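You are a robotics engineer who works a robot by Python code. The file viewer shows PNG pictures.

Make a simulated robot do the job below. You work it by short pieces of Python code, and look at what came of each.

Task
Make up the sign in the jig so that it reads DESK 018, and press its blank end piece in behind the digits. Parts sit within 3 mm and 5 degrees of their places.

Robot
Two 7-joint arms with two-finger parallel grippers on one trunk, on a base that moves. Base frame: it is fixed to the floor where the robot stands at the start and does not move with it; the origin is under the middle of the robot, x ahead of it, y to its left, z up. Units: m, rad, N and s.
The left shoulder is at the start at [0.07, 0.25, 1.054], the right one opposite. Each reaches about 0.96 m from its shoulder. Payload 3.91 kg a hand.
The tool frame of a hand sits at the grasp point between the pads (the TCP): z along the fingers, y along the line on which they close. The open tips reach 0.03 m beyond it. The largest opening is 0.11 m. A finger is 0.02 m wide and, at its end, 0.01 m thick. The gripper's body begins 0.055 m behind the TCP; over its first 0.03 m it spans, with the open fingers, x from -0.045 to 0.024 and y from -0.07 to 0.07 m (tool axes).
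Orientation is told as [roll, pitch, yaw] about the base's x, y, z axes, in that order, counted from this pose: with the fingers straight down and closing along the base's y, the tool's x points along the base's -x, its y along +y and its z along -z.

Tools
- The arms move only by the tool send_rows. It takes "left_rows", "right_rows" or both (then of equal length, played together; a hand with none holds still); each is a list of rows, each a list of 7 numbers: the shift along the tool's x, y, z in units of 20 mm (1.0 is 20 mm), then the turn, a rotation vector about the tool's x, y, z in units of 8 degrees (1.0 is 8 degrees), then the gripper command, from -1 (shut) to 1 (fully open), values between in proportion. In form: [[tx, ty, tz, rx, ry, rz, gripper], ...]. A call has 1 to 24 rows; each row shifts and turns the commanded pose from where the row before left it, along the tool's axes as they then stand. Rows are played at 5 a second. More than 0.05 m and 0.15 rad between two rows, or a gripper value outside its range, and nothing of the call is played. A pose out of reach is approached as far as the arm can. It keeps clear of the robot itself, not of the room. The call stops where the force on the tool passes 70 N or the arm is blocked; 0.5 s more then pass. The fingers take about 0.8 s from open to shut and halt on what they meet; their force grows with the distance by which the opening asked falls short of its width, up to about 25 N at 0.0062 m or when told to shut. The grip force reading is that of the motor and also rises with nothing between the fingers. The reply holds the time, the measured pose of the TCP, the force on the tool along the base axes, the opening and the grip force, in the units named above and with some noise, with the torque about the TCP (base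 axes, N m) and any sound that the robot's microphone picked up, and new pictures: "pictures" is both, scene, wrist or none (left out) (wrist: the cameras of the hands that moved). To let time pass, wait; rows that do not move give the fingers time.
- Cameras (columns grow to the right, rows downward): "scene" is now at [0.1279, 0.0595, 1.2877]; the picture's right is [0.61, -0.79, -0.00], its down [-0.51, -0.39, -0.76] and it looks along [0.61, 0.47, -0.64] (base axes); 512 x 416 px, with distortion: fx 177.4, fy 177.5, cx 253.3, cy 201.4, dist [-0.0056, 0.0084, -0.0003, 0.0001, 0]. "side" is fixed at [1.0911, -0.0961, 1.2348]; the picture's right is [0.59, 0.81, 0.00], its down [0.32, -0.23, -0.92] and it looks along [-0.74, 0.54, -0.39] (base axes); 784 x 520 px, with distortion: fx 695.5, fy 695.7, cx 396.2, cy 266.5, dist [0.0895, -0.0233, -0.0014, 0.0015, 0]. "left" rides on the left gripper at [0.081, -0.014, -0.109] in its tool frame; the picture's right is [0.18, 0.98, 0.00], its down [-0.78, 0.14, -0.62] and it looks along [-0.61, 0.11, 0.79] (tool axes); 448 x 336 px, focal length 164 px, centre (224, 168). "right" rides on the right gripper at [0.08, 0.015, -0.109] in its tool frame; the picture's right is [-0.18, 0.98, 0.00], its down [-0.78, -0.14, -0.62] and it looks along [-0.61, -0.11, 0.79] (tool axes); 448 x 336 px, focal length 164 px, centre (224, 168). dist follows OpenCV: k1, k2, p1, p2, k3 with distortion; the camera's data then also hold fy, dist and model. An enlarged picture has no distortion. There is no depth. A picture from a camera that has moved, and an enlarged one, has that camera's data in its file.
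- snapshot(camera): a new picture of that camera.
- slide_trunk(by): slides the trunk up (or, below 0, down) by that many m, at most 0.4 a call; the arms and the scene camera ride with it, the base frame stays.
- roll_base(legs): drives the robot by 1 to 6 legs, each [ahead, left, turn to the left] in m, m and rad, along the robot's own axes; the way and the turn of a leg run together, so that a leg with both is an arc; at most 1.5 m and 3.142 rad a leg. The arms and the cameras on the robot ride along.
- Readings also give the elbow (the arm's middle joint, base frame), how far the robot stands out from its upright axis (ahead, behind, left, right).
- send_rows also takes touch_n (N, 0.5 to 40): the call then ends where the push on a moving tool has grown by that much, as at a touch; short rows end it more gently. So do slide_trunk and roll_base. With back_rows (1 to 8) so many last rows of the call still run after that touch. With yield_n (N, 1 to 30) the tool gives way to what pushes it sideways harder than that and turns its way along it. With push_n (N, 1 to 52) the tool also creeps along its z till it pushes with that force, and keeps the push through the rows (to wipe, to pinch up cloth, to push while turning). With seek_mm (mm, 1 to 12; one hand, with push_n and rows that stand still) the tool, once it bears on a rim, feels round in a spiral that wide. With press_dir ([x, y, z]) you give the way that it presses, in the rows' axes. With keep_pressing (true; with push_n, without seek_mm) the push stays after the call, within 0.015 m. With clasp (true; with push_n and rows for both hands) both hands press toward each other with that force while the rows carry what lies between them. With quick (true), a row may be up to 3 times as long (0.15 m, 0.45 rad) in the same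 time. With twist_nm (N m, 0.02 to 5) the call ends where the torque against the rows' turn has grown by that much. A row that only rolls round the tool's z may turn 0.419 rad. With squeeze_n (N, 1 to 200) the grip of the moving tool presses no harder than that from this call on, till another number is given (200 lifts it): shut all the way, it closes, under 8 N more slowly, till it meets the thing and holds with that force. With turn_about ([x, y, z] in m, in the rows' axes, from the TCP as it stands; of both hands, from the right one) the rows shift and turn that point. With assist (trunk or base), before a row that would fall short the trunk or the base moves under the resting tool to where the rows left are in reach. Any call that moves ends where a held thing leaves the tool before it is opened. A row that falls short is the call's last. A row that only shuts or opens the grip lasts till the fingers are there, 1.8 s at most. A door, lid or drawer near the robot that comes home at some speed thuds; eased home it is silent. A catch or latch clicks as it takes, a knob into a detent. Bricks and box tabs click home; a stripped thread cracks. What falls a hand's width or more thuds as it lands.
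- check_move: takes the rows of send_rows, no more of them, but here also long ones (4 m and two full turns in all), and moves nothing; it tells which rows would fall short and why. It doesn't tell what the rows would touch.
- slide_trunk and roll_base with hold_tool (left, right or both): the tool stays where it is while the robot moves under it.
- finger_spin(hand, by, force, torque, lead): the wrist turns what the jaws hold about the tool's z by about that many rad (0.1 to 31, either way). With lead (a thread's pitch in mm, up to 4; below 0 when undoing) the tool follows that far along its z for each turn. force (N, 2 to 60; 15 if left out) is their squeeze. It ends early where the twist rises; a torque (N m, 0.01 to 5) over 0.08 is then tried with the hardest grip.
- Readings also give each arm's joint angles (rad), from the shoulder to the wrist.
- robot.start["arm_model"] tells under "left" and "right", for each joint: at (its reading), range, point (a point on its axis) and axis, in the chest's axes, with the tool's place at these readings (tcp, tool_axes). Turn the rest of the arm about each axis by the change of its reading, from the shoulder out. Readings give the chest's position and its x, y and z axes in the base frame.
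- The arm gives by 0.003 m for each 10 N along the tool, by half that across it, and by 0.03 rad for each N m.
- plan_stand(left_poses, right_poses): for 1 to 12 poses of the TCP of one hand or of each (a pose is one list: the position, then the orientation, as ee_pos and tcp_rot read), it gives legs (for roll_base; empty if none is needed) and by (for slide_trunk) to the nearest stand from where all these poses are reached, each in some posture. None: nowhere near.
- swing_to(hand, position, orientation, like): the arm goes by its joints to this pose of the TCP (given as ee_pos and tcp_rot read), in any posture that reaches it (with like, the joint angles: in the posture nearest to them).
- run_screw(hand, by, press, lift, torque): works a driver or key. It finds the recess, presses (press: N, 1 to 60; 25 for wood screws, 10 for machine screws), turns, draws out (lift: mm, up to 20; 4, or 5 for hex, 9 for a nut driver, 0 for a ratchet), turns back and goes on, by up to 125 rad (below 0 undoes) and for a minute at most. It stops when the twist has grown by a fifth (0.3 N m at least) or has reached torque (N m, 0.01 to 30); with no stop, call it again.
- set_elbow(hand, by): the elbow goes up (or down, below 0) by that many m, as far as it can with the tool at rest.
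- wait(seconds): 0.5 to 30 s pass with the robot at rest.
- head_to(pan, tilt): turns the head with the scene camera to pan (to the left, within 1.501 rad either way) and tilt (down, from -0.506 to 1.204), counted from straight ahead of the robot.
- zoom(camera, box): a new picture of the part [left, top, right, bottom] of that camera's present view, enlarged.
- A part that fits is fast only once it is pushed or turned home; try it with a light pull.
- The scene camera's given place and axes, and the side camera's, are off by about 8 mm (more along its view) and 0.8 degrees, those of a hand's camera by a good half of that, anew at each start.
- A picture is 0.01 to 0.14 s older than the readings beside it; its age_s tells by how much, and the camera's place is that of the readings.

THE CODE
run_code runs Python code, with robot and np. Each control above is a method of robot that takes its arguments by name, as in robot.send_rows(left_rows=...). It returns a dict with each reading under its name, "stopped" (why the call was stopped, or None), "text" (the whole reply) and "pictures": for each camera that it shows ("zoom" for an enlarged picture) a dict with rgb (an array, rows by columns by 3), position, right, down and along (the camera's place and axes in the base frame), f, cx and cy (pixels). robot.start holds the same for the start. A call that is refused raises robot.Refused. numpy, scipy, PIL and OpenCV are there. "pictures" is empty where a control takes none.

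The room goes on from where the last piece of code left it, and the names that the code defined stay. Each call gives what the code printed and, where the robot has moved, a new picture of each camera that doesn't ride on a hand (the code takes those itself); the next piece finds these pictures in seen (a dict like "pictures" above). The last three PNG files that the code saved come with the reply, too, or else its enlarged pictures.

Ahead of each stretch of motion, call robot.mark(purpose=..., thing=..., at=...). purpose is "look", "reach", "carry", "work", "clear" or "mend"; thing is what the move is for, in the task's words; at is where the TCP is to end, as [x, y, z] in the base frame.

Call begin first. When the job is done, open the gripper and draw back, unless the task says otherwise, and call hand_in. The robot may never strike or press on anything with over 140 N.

Request:
begin()

```text
The code runs in /workdir/runs/start0.
time_s: 0.0
left_ee_pos: [0.4014, 0.4653, 1.0441]
left_tcp_rot: [0.0, -0.001, 0.0]
left_force: [0.7, -0.5, 0.8]
left_torque: [0.03, -0.03, 0.03]
left_grip_width: 0.1099
left_grasp_force: 0.1
left_joint angles: [0.126, 1.862, 0.208, 2.061, 1.986, -1.716, 0.534]
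left_elbow: [0.074, 0.6315, 1.172]
right_ee_pos: [0.5753, 0.0584, 1.007]
right_tcp_rot: [-0.002, 0.001, 0.001]
right_force: [0.7, -0.4, 0.3]
right_torque: [0.01, -0.02, -0.01]
right_grip_width: 0.1101
right_grasp_force: 0.0
right_joint angles: [1.52, 0.082, -1.114, 1.445, 1.452, -2.012, 1.325]
right_elbow: [0.4706, -0.2642, 1.0431]
trunk travel left (down, up): [-0.489, 0.451]
robot x, y, heading: [0.0004, -0.0023, -0.001]
stands out: [0.623, 0.29, 0.716, 0.34]
chest position: [0.0038, 0.0017, 1.0535]
chest axes: [[1.0, 0.0, -0.0033], [0.0, 1.0, -0.0019], [0.0033, 0.0019, 1.0]]
head pan, tilt: [0.658, 0.696]
at 0 s; pictures: scene, side
```

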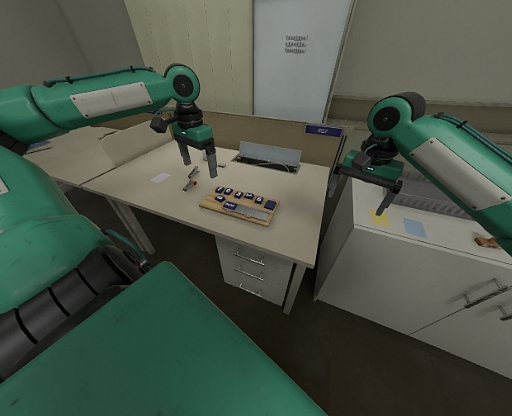

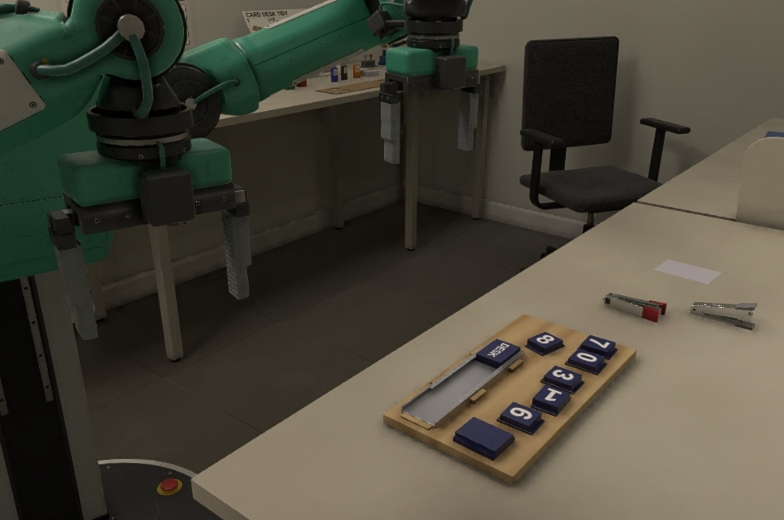

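```python
from PIL import Image
def save(p,name):
    Image.fromarray(np.asarray(p['rgb']).astype(np.uint8)).save(name)
def cam(p):
    return {k:v for k,v in p.items() if k!='rgb'}
print(robot.start.keys())
for k,p in robot.start['pictures'].items(): print(k,cam(p))
z1=robot.zoom(camera='side',box=[370,300,650,490])['pictures']['zoom']; save(z1,'z1.png'); print(cam(z1),z1['rgb'].shape)
z2=robot.zoom(camera='scene',box=[190,165,290,245])['pictures']['zoom']; save(z2,'z2.png'); print(cam(z2),z2['rgb'].shape)
l=robot.snapshot(camera='left')['pictures']; print(l.keys()); l=l['left']; save(l,'l.png'); print(cam(l))
print(robot.start['arm_model'])
```

```text
dict_keys(['stopped', 'text', 'time_s', 'left_ee_pos', 'left_tcp_rot', 'left_force', 'left_torque', 'left_grip_width', 'left_grasp_force', 'left_joint angles', 'left_elbow', 'right_ee_pos', 'right_tcp_rot', 'right_force', 'right_torque', 'right_grip_width', 'right_grasp_force', 'right_joint angles', 'right_elbow', 'trunk travel left (down, up)', 'robot x, y, heading', 'stands out', 'chest position', 'chest axes', 'head pan, tilt', 'pictures', 'arm_model'])
scene {'position': array([0.1279, 0.0595, 1.2877]), 'right': array([ 6.113e-01, -7.914e-01, -5.000e-04]), 'down': array([-0.51  , -0.3935, -0.7649]), 'along': array([ 0.6051,  0.4678, -0.6442]), 'f': 177.4, 'cx': 253.3, 'cy': 201.4, 'fy': 177.5, 'dist': array([-0.0056,  0.0084, -0.0003,  0.0001,  0.    ]), 'model': 'radial', 'age_s': 0.026}
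right {'position': array([0.4944, 0.0726, 1.1156]), 'right': array([ 0.1766,  0.9843, -0.0022]), 'down': array([ 0.7767, -0.138 ,  0.6145]), 'along': array([ 0.6045, -0.1102, -0.7889]), 'f': 164.5, 'cx': 224.0, 'cy': 168.0, 'age_s': 0.05}
left {'position': array([0.3212, 0.4501, 1.1536]), 'right': array([-0.1799,  0.9837, -0.0017]), 'down': array([0.7758, 0.143 , 0.6146]), 'along': array([ 0.6048,  0.1092, -0.7888]), 'f': 164.5, 'cx': 224.0, 'cy': 168.0, 'age_s': 0.03}
side {'position': array([ 1.0911, -0.0961,  1.2348]), 'right': array([0.5861, 0.8103, 0.    ]), 'down': array([ 0.3195, -0.2311, -0.919 ]), 'along': array([-0.7446,  0.5386, -0.3943]), 'f': 695.5, 'cx': 396.2, 'cy': 266.5, 'fy': 695.7, 'dist': array([ 0.0895, -0.0233, -0.0014,  0.0015,  0.    ]), 'model': 'radial', 'age_s': 0.058}
{'position': array([ 1.0911, -0.0961,  1.2348]), 'right': array([0.5861, 0.8103, 0.    ]), 'down': array([ 0.3195, -0.2311, -0.919 ]), 'along': array([-0.7446,  0.5386, -0.3943]), 'f': 1920.4, 'cx': 82.1, 'cy': -91.8, 'age_s': 0.058} (521, 784, 3)
{'position': array([0.1279, 0.0595, 1.2877]), 'right': array([ 6.113e-01, -7.914e-01, -5.000e-04]), 'down': array([-0.51  , -0.3935, -0.7649]), 'along': array([ 0.6051,  0.4678, -0.6442]), 'f': 907.2, 'cx': 324.1, 'cy': 189.3, 'age_s': 0.026} (416, 512, 3)
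dict_keys(['left'])
{'position': array([0.3212, 0.4501, 1.1536]), 'right': array([-0.1799,  0.9837, -0.0017]), 'down': array([0.7758, 0.143 , 0.6146]), 'along': array([ 0.6048,  0.1092, -0.7888]), 'f': 164.5, 'cx': 224.0, 'cy': 168.0, 'age_s': 0.03}
{'left': {'at': [0.12601, 1.86279, 0.20682, 2.06176, 1.98706, -1.71583, 0.53407], 'range': [[-1.15192, 2.96706], [-0.40143, 2.56563], [-2.56563, 2.56563], [0.03491, 2.51327], [-2.86234, 2.86234], [-2.00713, 2.00713], [-3.00197, 3.00197]], 'point': [[0.0665, 0.1724, 0.0009], [0.0665, 0.248, 0.001], [0.0621, 0.3628, 0.0355], [0.0706, 0.6296, 0.1224], [0.1796, 0.5863, 0.148], [0.3937, 0.4595, 0.1852], [0.394, 0.4596, 0.1302]], 'axis': [[0.0, -1.0, -0.0019], [0.9917, -0.0002, 0.1289], [0.0371, -0.9571, -0.2873], [0.3245, 0.2835, -0.9024], [-0.851, 0.5039, -0.1477], [-0.5088, -0.8609, -0.0054], [-0.0055, -0.003, 1.0]], 'slides': [False, False, False, False, False, False, False], 'tcp': [0.3947, 0.4601, -0.0048], 'tool_axes': [[-1.0, -0.0003, -0.0055], [-0.0003, 1.0, 0.003], [0.0055, 0.003, -1.0]]}, 'right': {'at': [1.52071, 0.08168, -1.113, 1.44513, 1.45211, -2.01202, 1.32401], 'range': [[-1.15192, 2.96706], [-0.40143, 2.56563], [-2.56563, 2.56563], [0.03491, 2.51327], [-2.86234, 2.86234], [-2.00713, 2.00713], [-3.00197, 3.00197]], 'point': [[0.0665, -0.1764, 0.0002], [0.0665, -0.252, 0.0001], [0.186, -0.2618, -0.0055], [0.4666, -0.2668, -0.0098], [0.5119, -0.1669, 0.0391], [0.5668, 0.0535, 0.1474], [0.5671, 0.0536, 0.0924]], 'axis': [[0.0, -1.0, -0.0019], [-0.0467, 0.0019, -0.9989], [0.9956, -0.0815, -0.0467], [0.0059, -0.4423, 0.8969], [0.2179, 0.8759, 0.4305], [0.9698, -0.2439, 0.0054], [0.0062, 0.0023, -1.0]], 'slides': [False, False, False, False, False, False, False], 'tcp': [0.5679, 0.0539, -0.0426], 'tool_axes': [[-1.0, -0.0004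, -0.0062], [-0.0004, 1.0, 0.0023], [0.0062, 0.0023, -1.0]]}}
at 0 s; pictures: z1.png, z2.png, l.png
```

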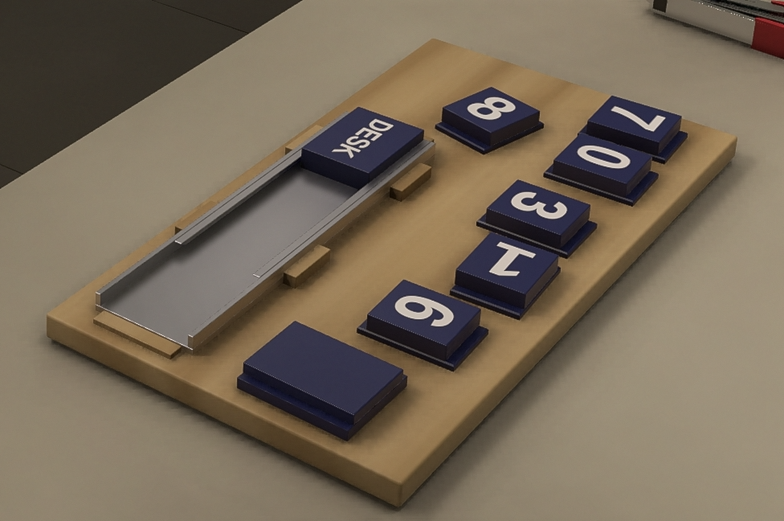

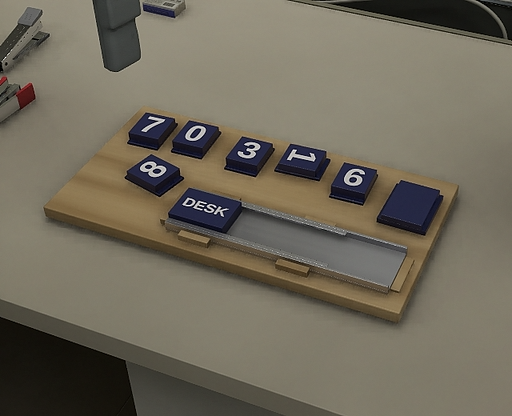

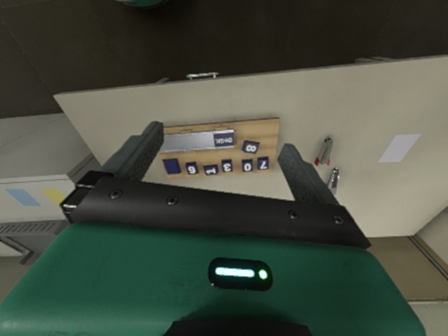

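```python
z3=robot.zoom(camera='left',box=[150,105,290,195])['pictures']['zoom']; print(cam(z3),z3['rgb'].shape)
def up(p,name,s=2):
    im=Image.fromarray(np.asarray(p['rgb']).astype(np.uint8)); im.resize((im.width*s,im.height*s),Image.BICUBIC).save(name)
up(z3,'z3.png',3)
z4=robot.zoom(camera='side',box=[392,352,522,438])['pictures']['zoom']; up(z4,'z4.png'); print(cam(z4),z4['rgb'].shape)
z5=robot.zoom(camera='side',box=[445,380,575,466])['pictures']['zoom']; up(z5,'z5.png'); print(cam(z5),z5['rgb'].shape)
```

```text
{'position': array([0.3212, 0.4501, 1.1536]), 'right': array([-0.1799,  0.9837, -0.0017]), 'down': array([0.7758, 0.143 , 0.6146]), 'along': array([ 0.6048,  0.1092, -0.7888]), 'f': 526.5, 'cx': 236.8, 'cy': 225.6, 'age_s': 0.03} (336, 448, 3)
{'position': array([ 1.0911, -0.0961,  1.2348]), 'right': array([0.5861, 0.8103, 0.    ]), 'down': array([ 0.3195, -0.2311, -0.919 ]), 'along': array([-0.7446,  0.5386, -0.3943]), 'f': 4212.6, 'cx': 25.5, 'cy': -514.8, 'age_s': 0.058} (521, 784, 3)
{'position': array([ 1.0911, -0.0961,  1.2348]), 'right': array([0.5861, 0.8103, 0.    ]), 'down': array([ 0.3195, -0.2311, -0.919 ]), 'along': array([-0.7446,  0.5386, -0.3943]), 'f': 4231.2, 'cx': -294.3, 'cy': -685.2, 'age_s': 0.058} (521, 784, 3)
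at 0 s; pictures: z3.png, z4.png, z5.png
```

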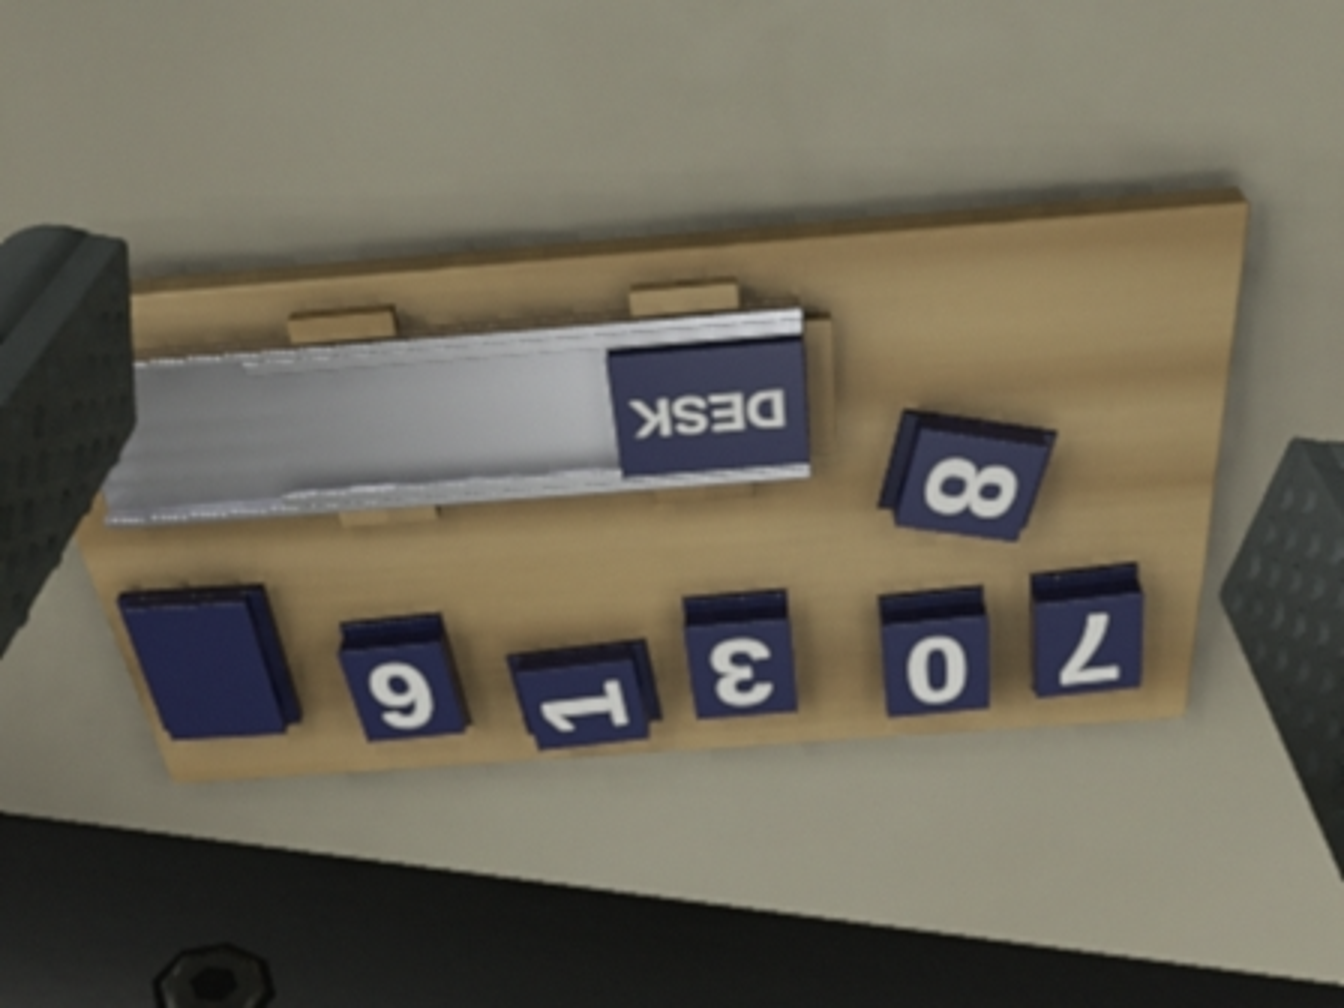

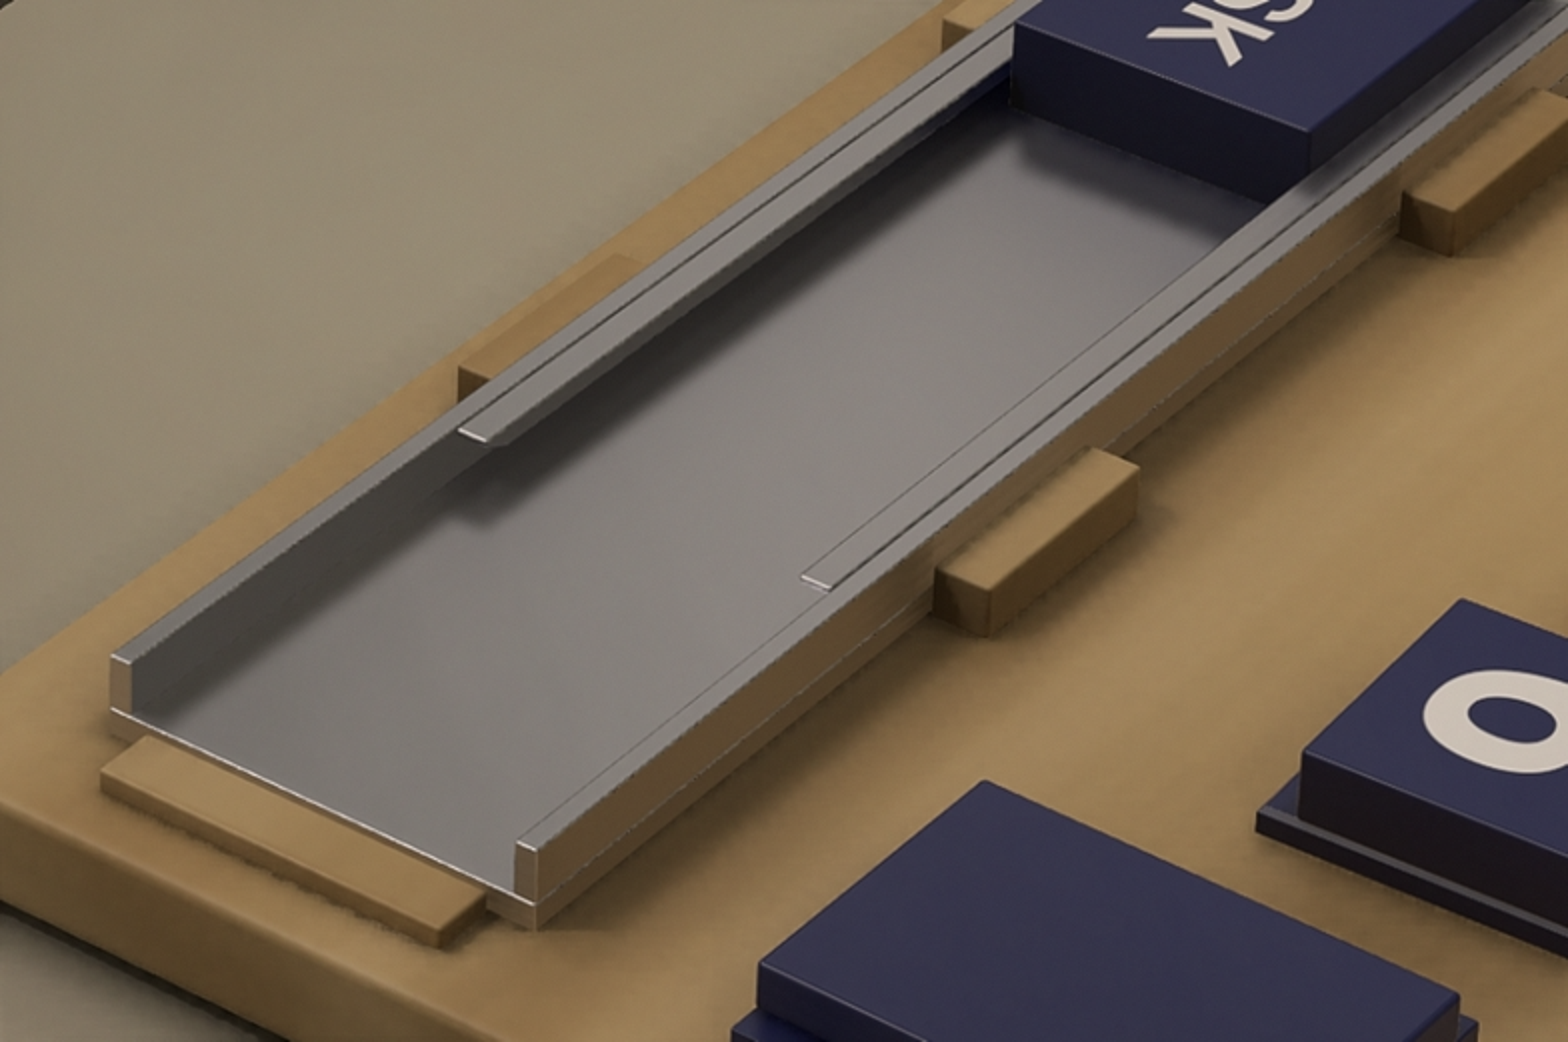

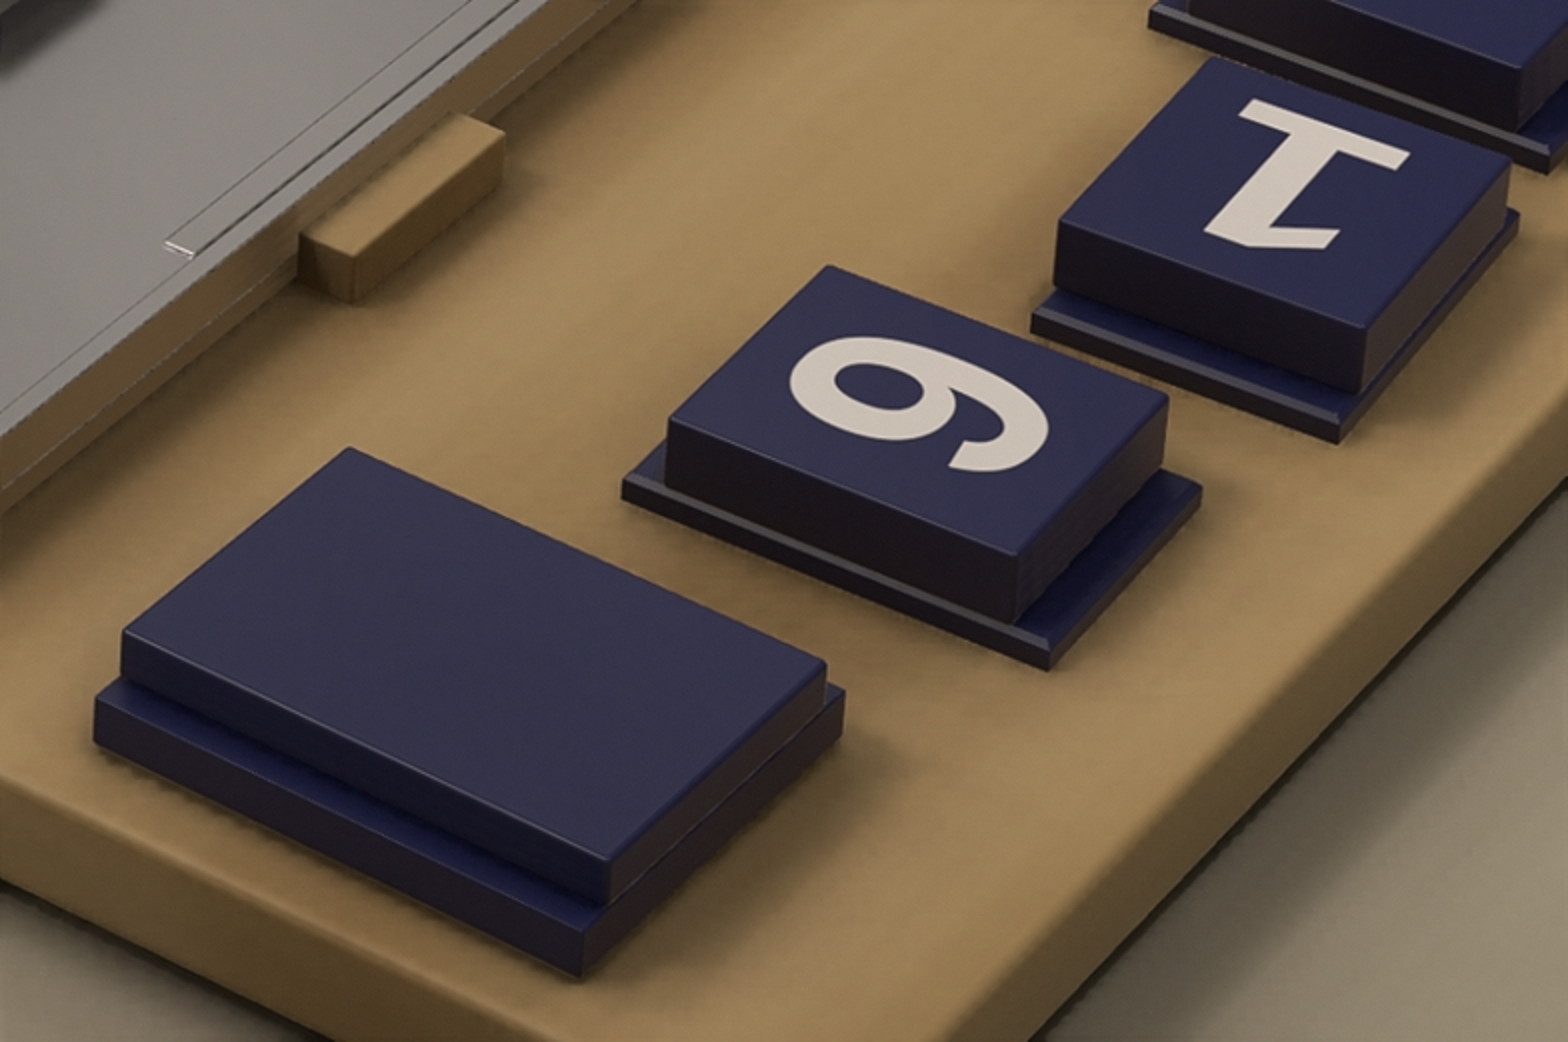

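```python
z6=robot.zoom(camera='side',box=[512,312,642,398])['pictures']['zoom']; up(z6,'z6.png'); print(cam(z6))
z7=robot.zoom(camera='side',box=[440,315,570,401])['pictures']['zoom']; up(z7,'z7.png'); print(cam(z7))
z8=robot.zoom(camera='scene',box=[285,100,365,165])['pictures']['zoom']; up(z8,'z8.png'); print(cam(z8))
```

```text
{'position': array([ 1.0911, -0.0961,  1.2348]), 'right': array([0.5861, 0.8103, 0.    ]), 'down': array([ 0.3195, -0.2311, -0.919 ]), 'along': array([-0.7446,  0.5386, -0.3943]), 'f': 4223.2, 'cx': -694.5, 'cy': -273.9, 'age_s': 0.058}
{'position': array([ 1.0911, -0.0961,  1.2348]), 'right': array([0.5861, 0.8103, 0.    ]), 'down': array([ 0.3195, -0.2311, -0.919 ]), 'along': array([-0.7446,  0.5386, -0.3943]), 'f': 4219.1, 'cx': -263.9, 'cy': -292.9, 'age_s': 0.058}
{'position': array([0.1279, 0.0595, 1.2877]), 'right': array([ 6.113e-01, -7.914e-01, -5.000e-04]), 'down': array([-0.51  , -0.3935, -0.7649]), 'along': array([ 0.6051,  0.4678, -0.6442]), 'f': 1134.5, 'cx': -202.8, 'cy': 648.4, 'age_s': 0.026}
at 0 s; pictures: z6.png, z7.png, z8.png
```

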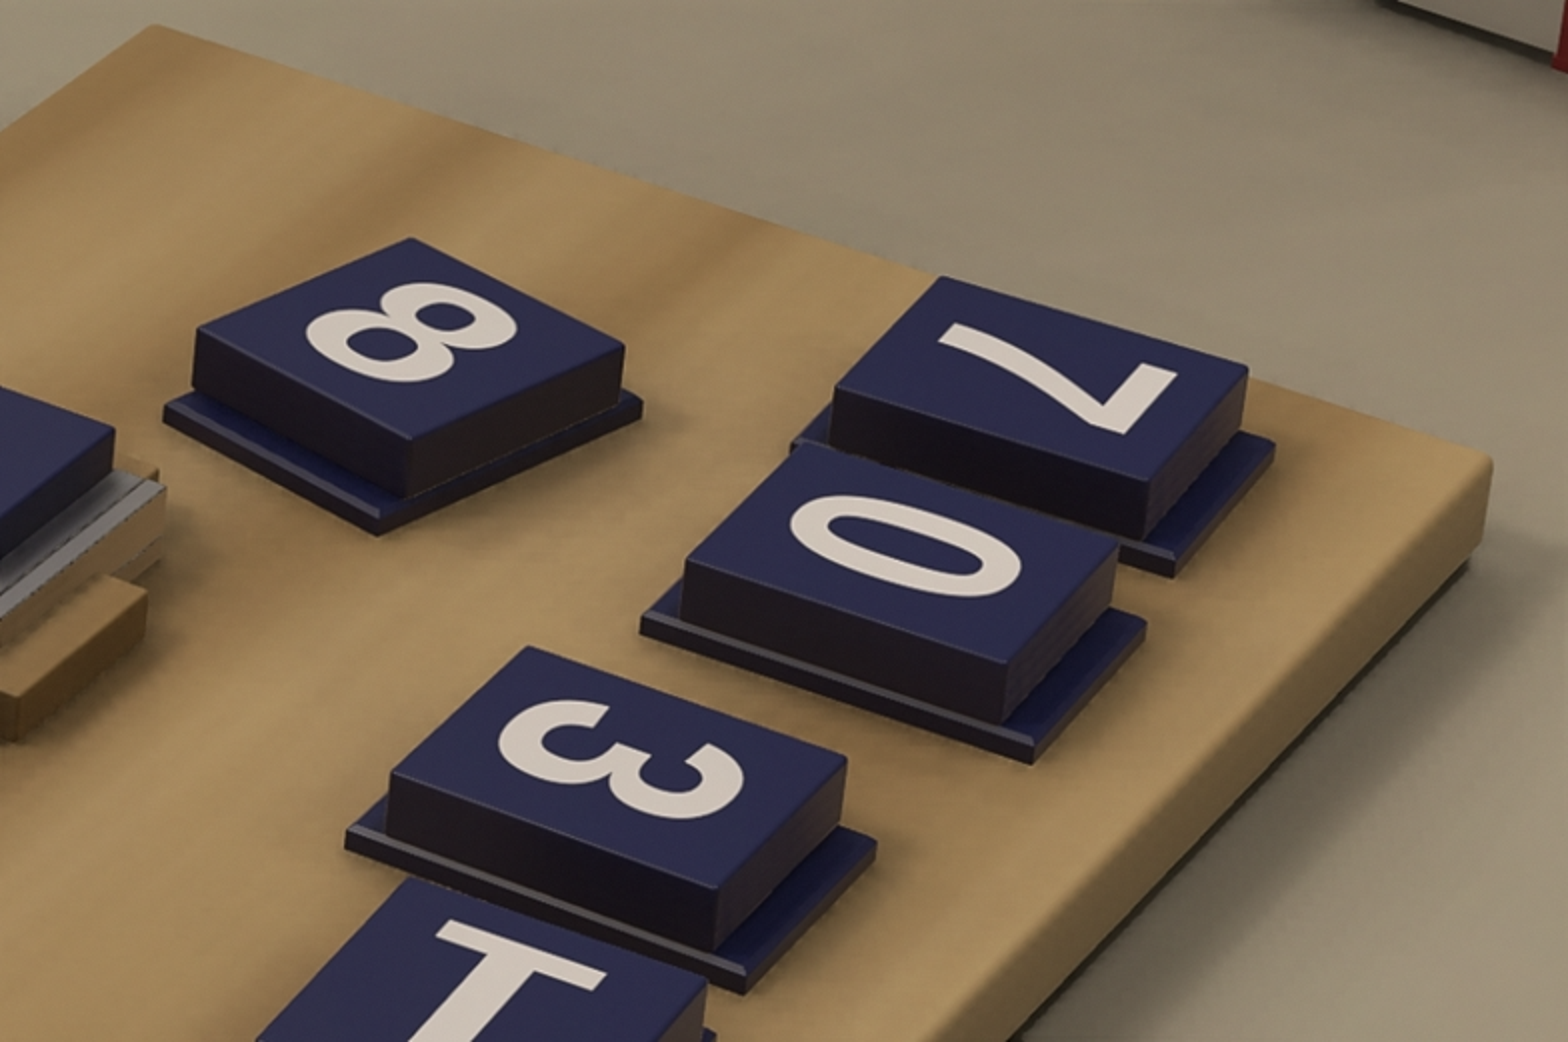

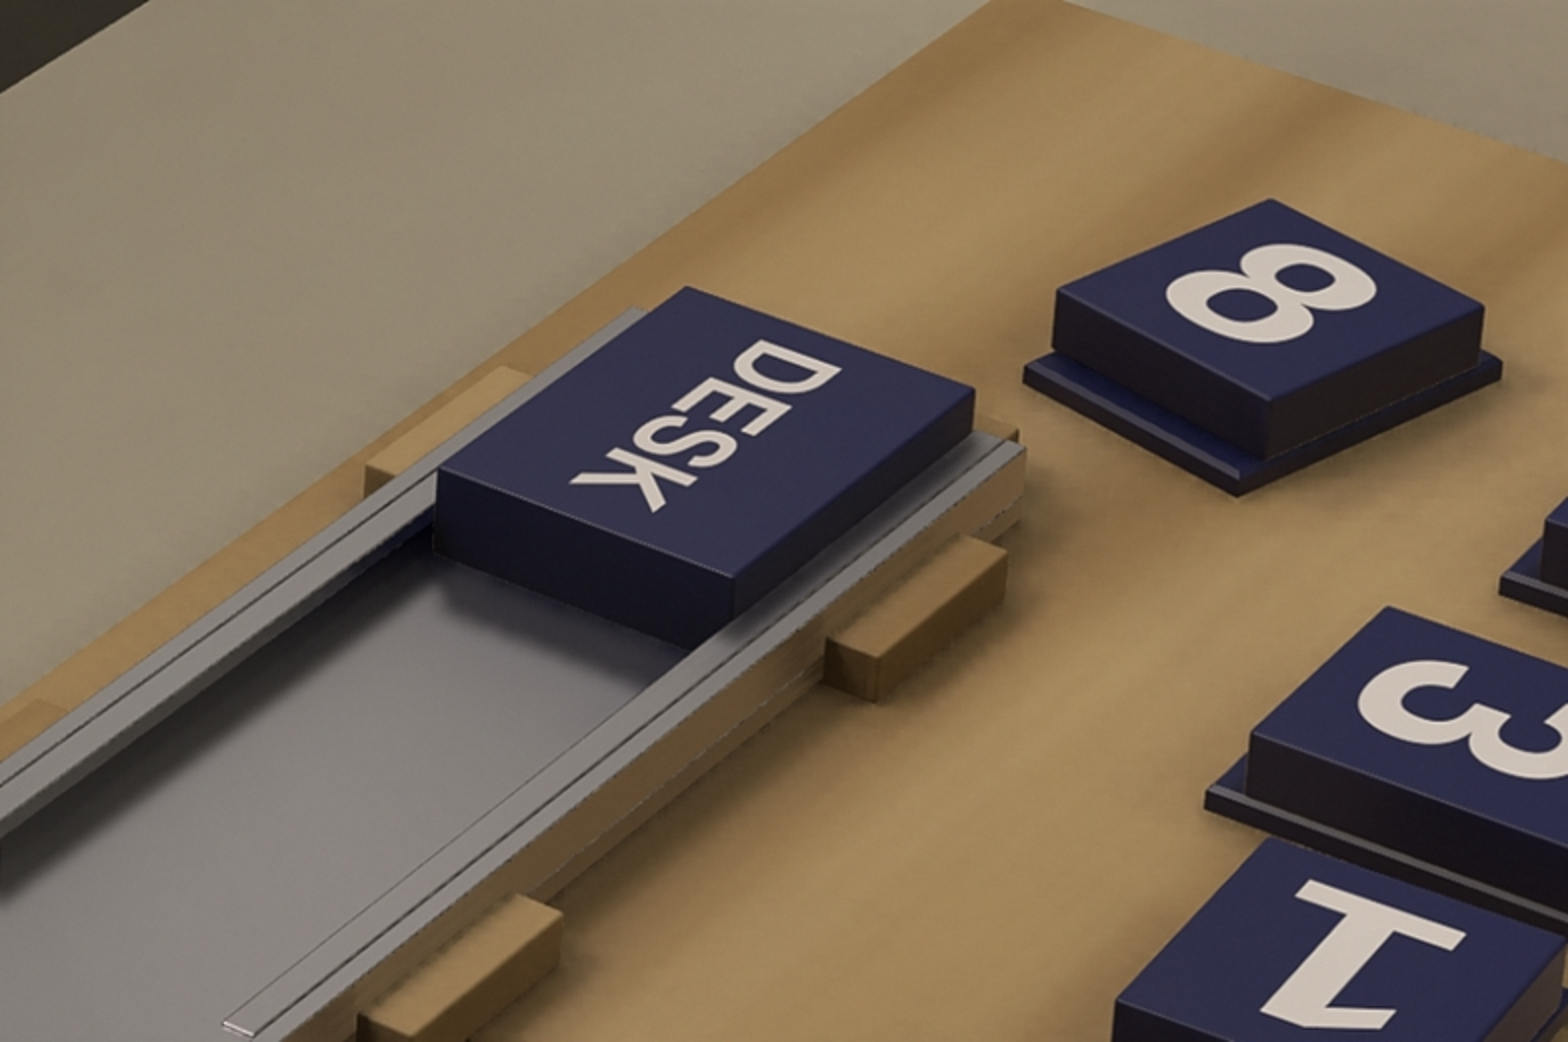

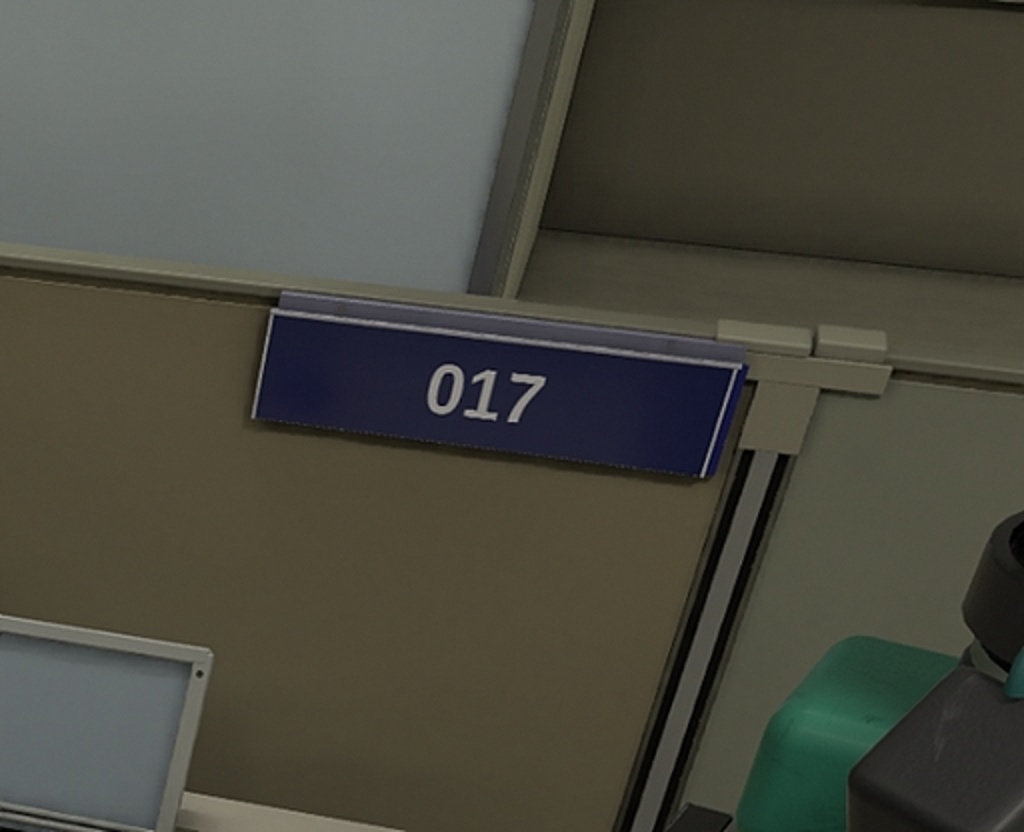

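```python
zl1=robot.zoom(camera='left',box=[205,125,280,181])['pictures']['zoom']; up(zl1,'zl1.png',3); print(cam(zl1))
zl2=robot.zoom(camera='left',box=[155,125,230,181])['pictures']['zoom']; up(zl2,'zl2.png',3); print(cam(zl2))
r0=robot.snapshot(camera='right')['pictures']['right']; up(r0,'r0.png',2)
```

```text
{'position': array([0.3212, 0.4501, 1.1536]), 'right': array([-0.1799,  0.9837, -0.0017]), 'down': array([0.7758, 0.143 , 0.6146]), 'along': array([ 0.6048,  0.1092, -0.7888]), 'f': 982.9, 'cx': 113.5, 'cy': 257.6, 'age_s': 0.03}
{'position': array([0.3212, 0.4501, 1.1536]), 'right': array([-0.1799,  0.9837, -0.0017]), 'down': array([0.7758, 0.143 , 0.6146]), 'along': array([ 0.6048,  0.1092, -0.7888]), 'f': 982.9, 'cx': 412.2, 'cy': 257.6, 'age_s': 0.03}
at 0 s; pictures: zl1.png, zl2.png, r0.png
```

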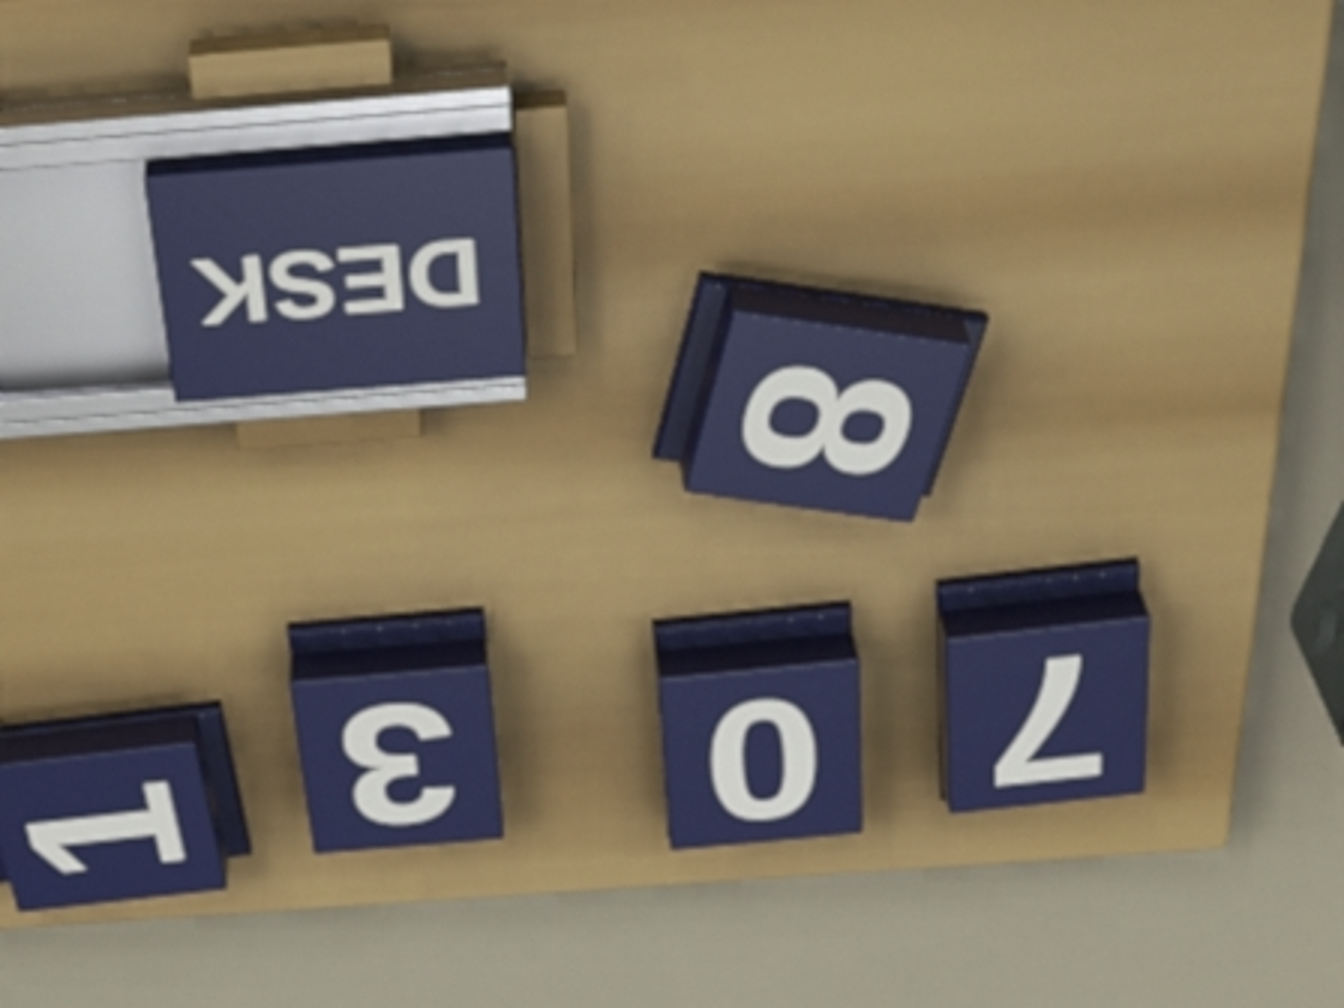

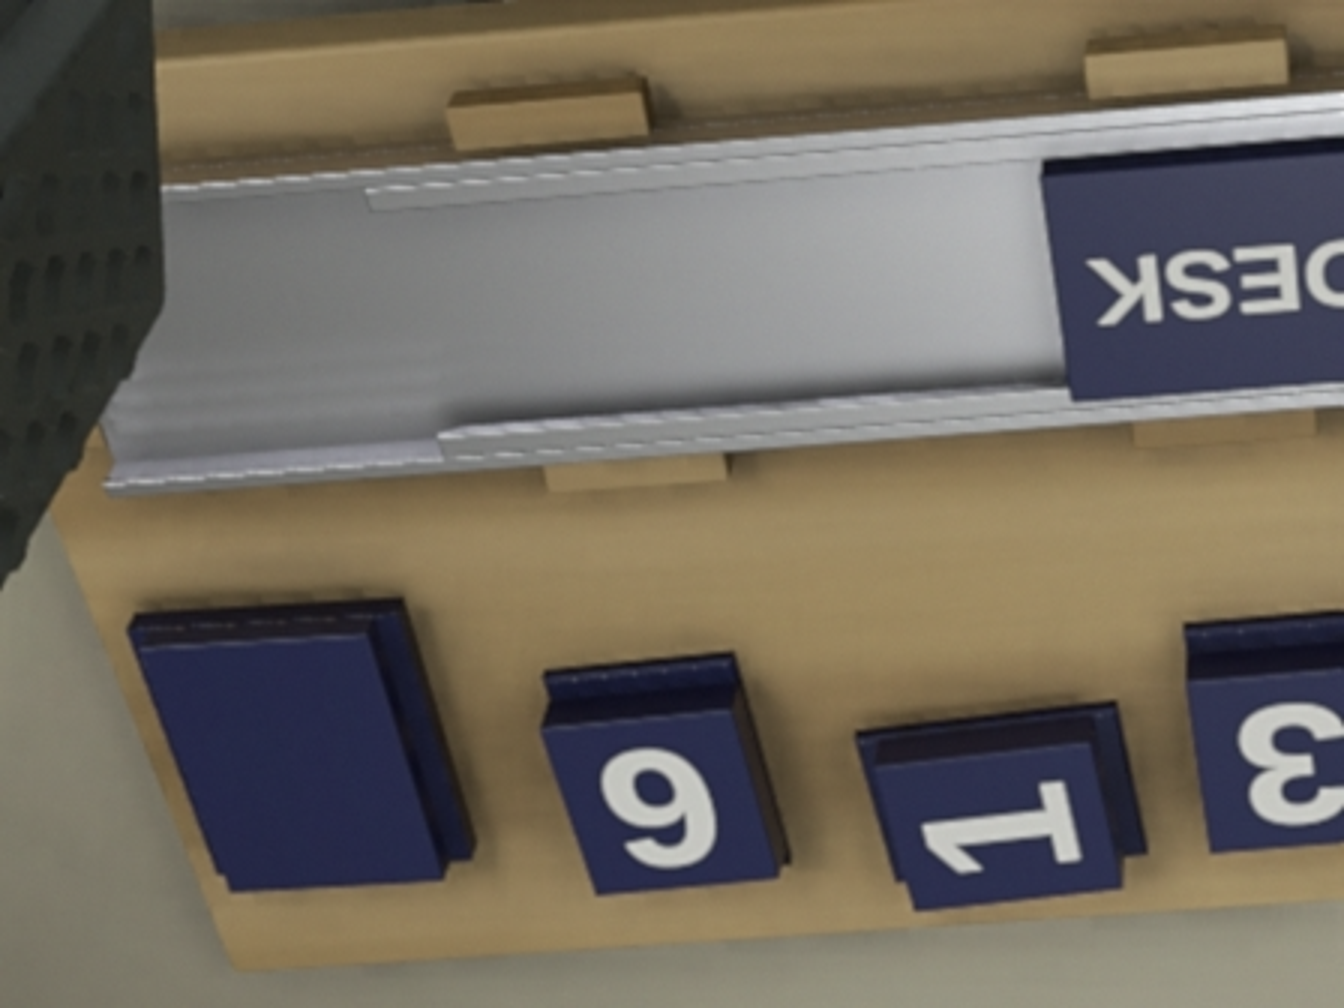

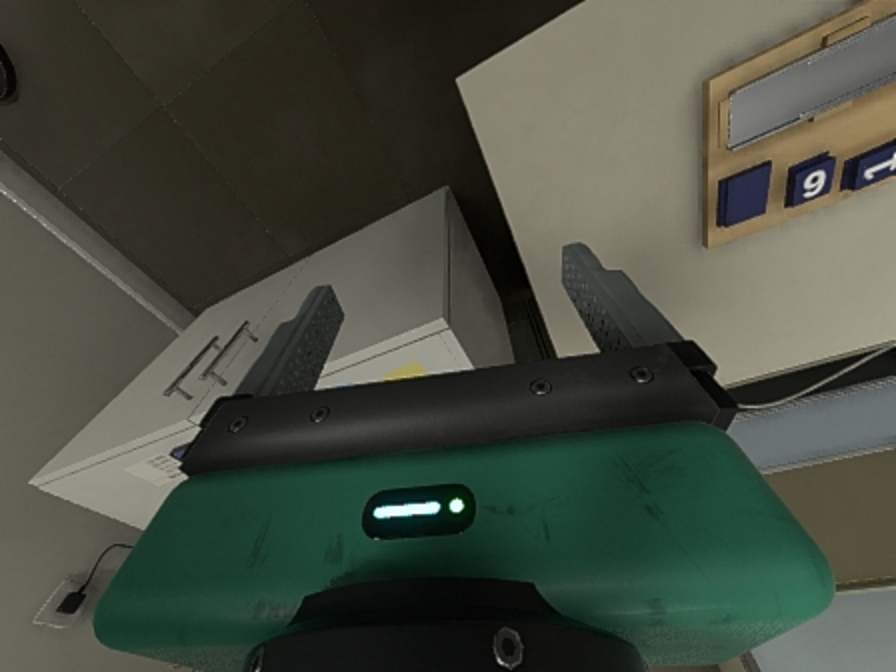

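```python
zs1=robot.zoom(camera='scene',box=[196,172,281,241])['pictures']['zoom']; up(zs1,'zs1.png',3); print(cam(zs1))
zf1=robot.zoom(camera='side',box=[365,85,495,171])['pictures']['zoom']; up(zf1,'zf1.png',2); print(cam(zf1))
zf2=robot.zoom(camera='side',box=[40,195,270,348])['pictures']['zoom']; up(zf2,'zf2.png',2); print(cam(zf2))
```

```text
{'position': array([0.1279, 0.0595, 1.2877]), 'right': array([ 6.113e-01, -7.914e-01, -5.000e-04]), 'down': array([-0.51  , -0.3935, -0.7649]), 'along': array([ 0.6051,  0.4678, -0.6442]), 'f': 1067.4, 'cx': 345.0, 'cy': 177.1, 'age_s': 0.026}
{'position': array([ 1.0911, -0.0961,  1.2348]), 'right': array([0.5861, 0.8103, 0.    ]), 'down': array([ 0.3195, -0.2311, -0.919 ]), 'along': array([-0.7446,  0.5386, -0.3943]), 'f': 4212.6, 'cx': 188.4, 'cy': 1093.4, 'age_s': 0.058}
{'position': array([ 1.0911, -0.0961,  1.2348]), 'right': array([0.5861, 0.8103, 0.    ]), 'down': array([ 0.3195, -0.2311, -0.919 ]), 'along': array([-0.7446,  0.5386, -0.3943]), 'f': 2375.0, 'cx': 1203.5, 'cy': 243.0, 'age_s': 0.058}
at 0 s; pictures: zs1.png, zf1.png, zf2.png
```

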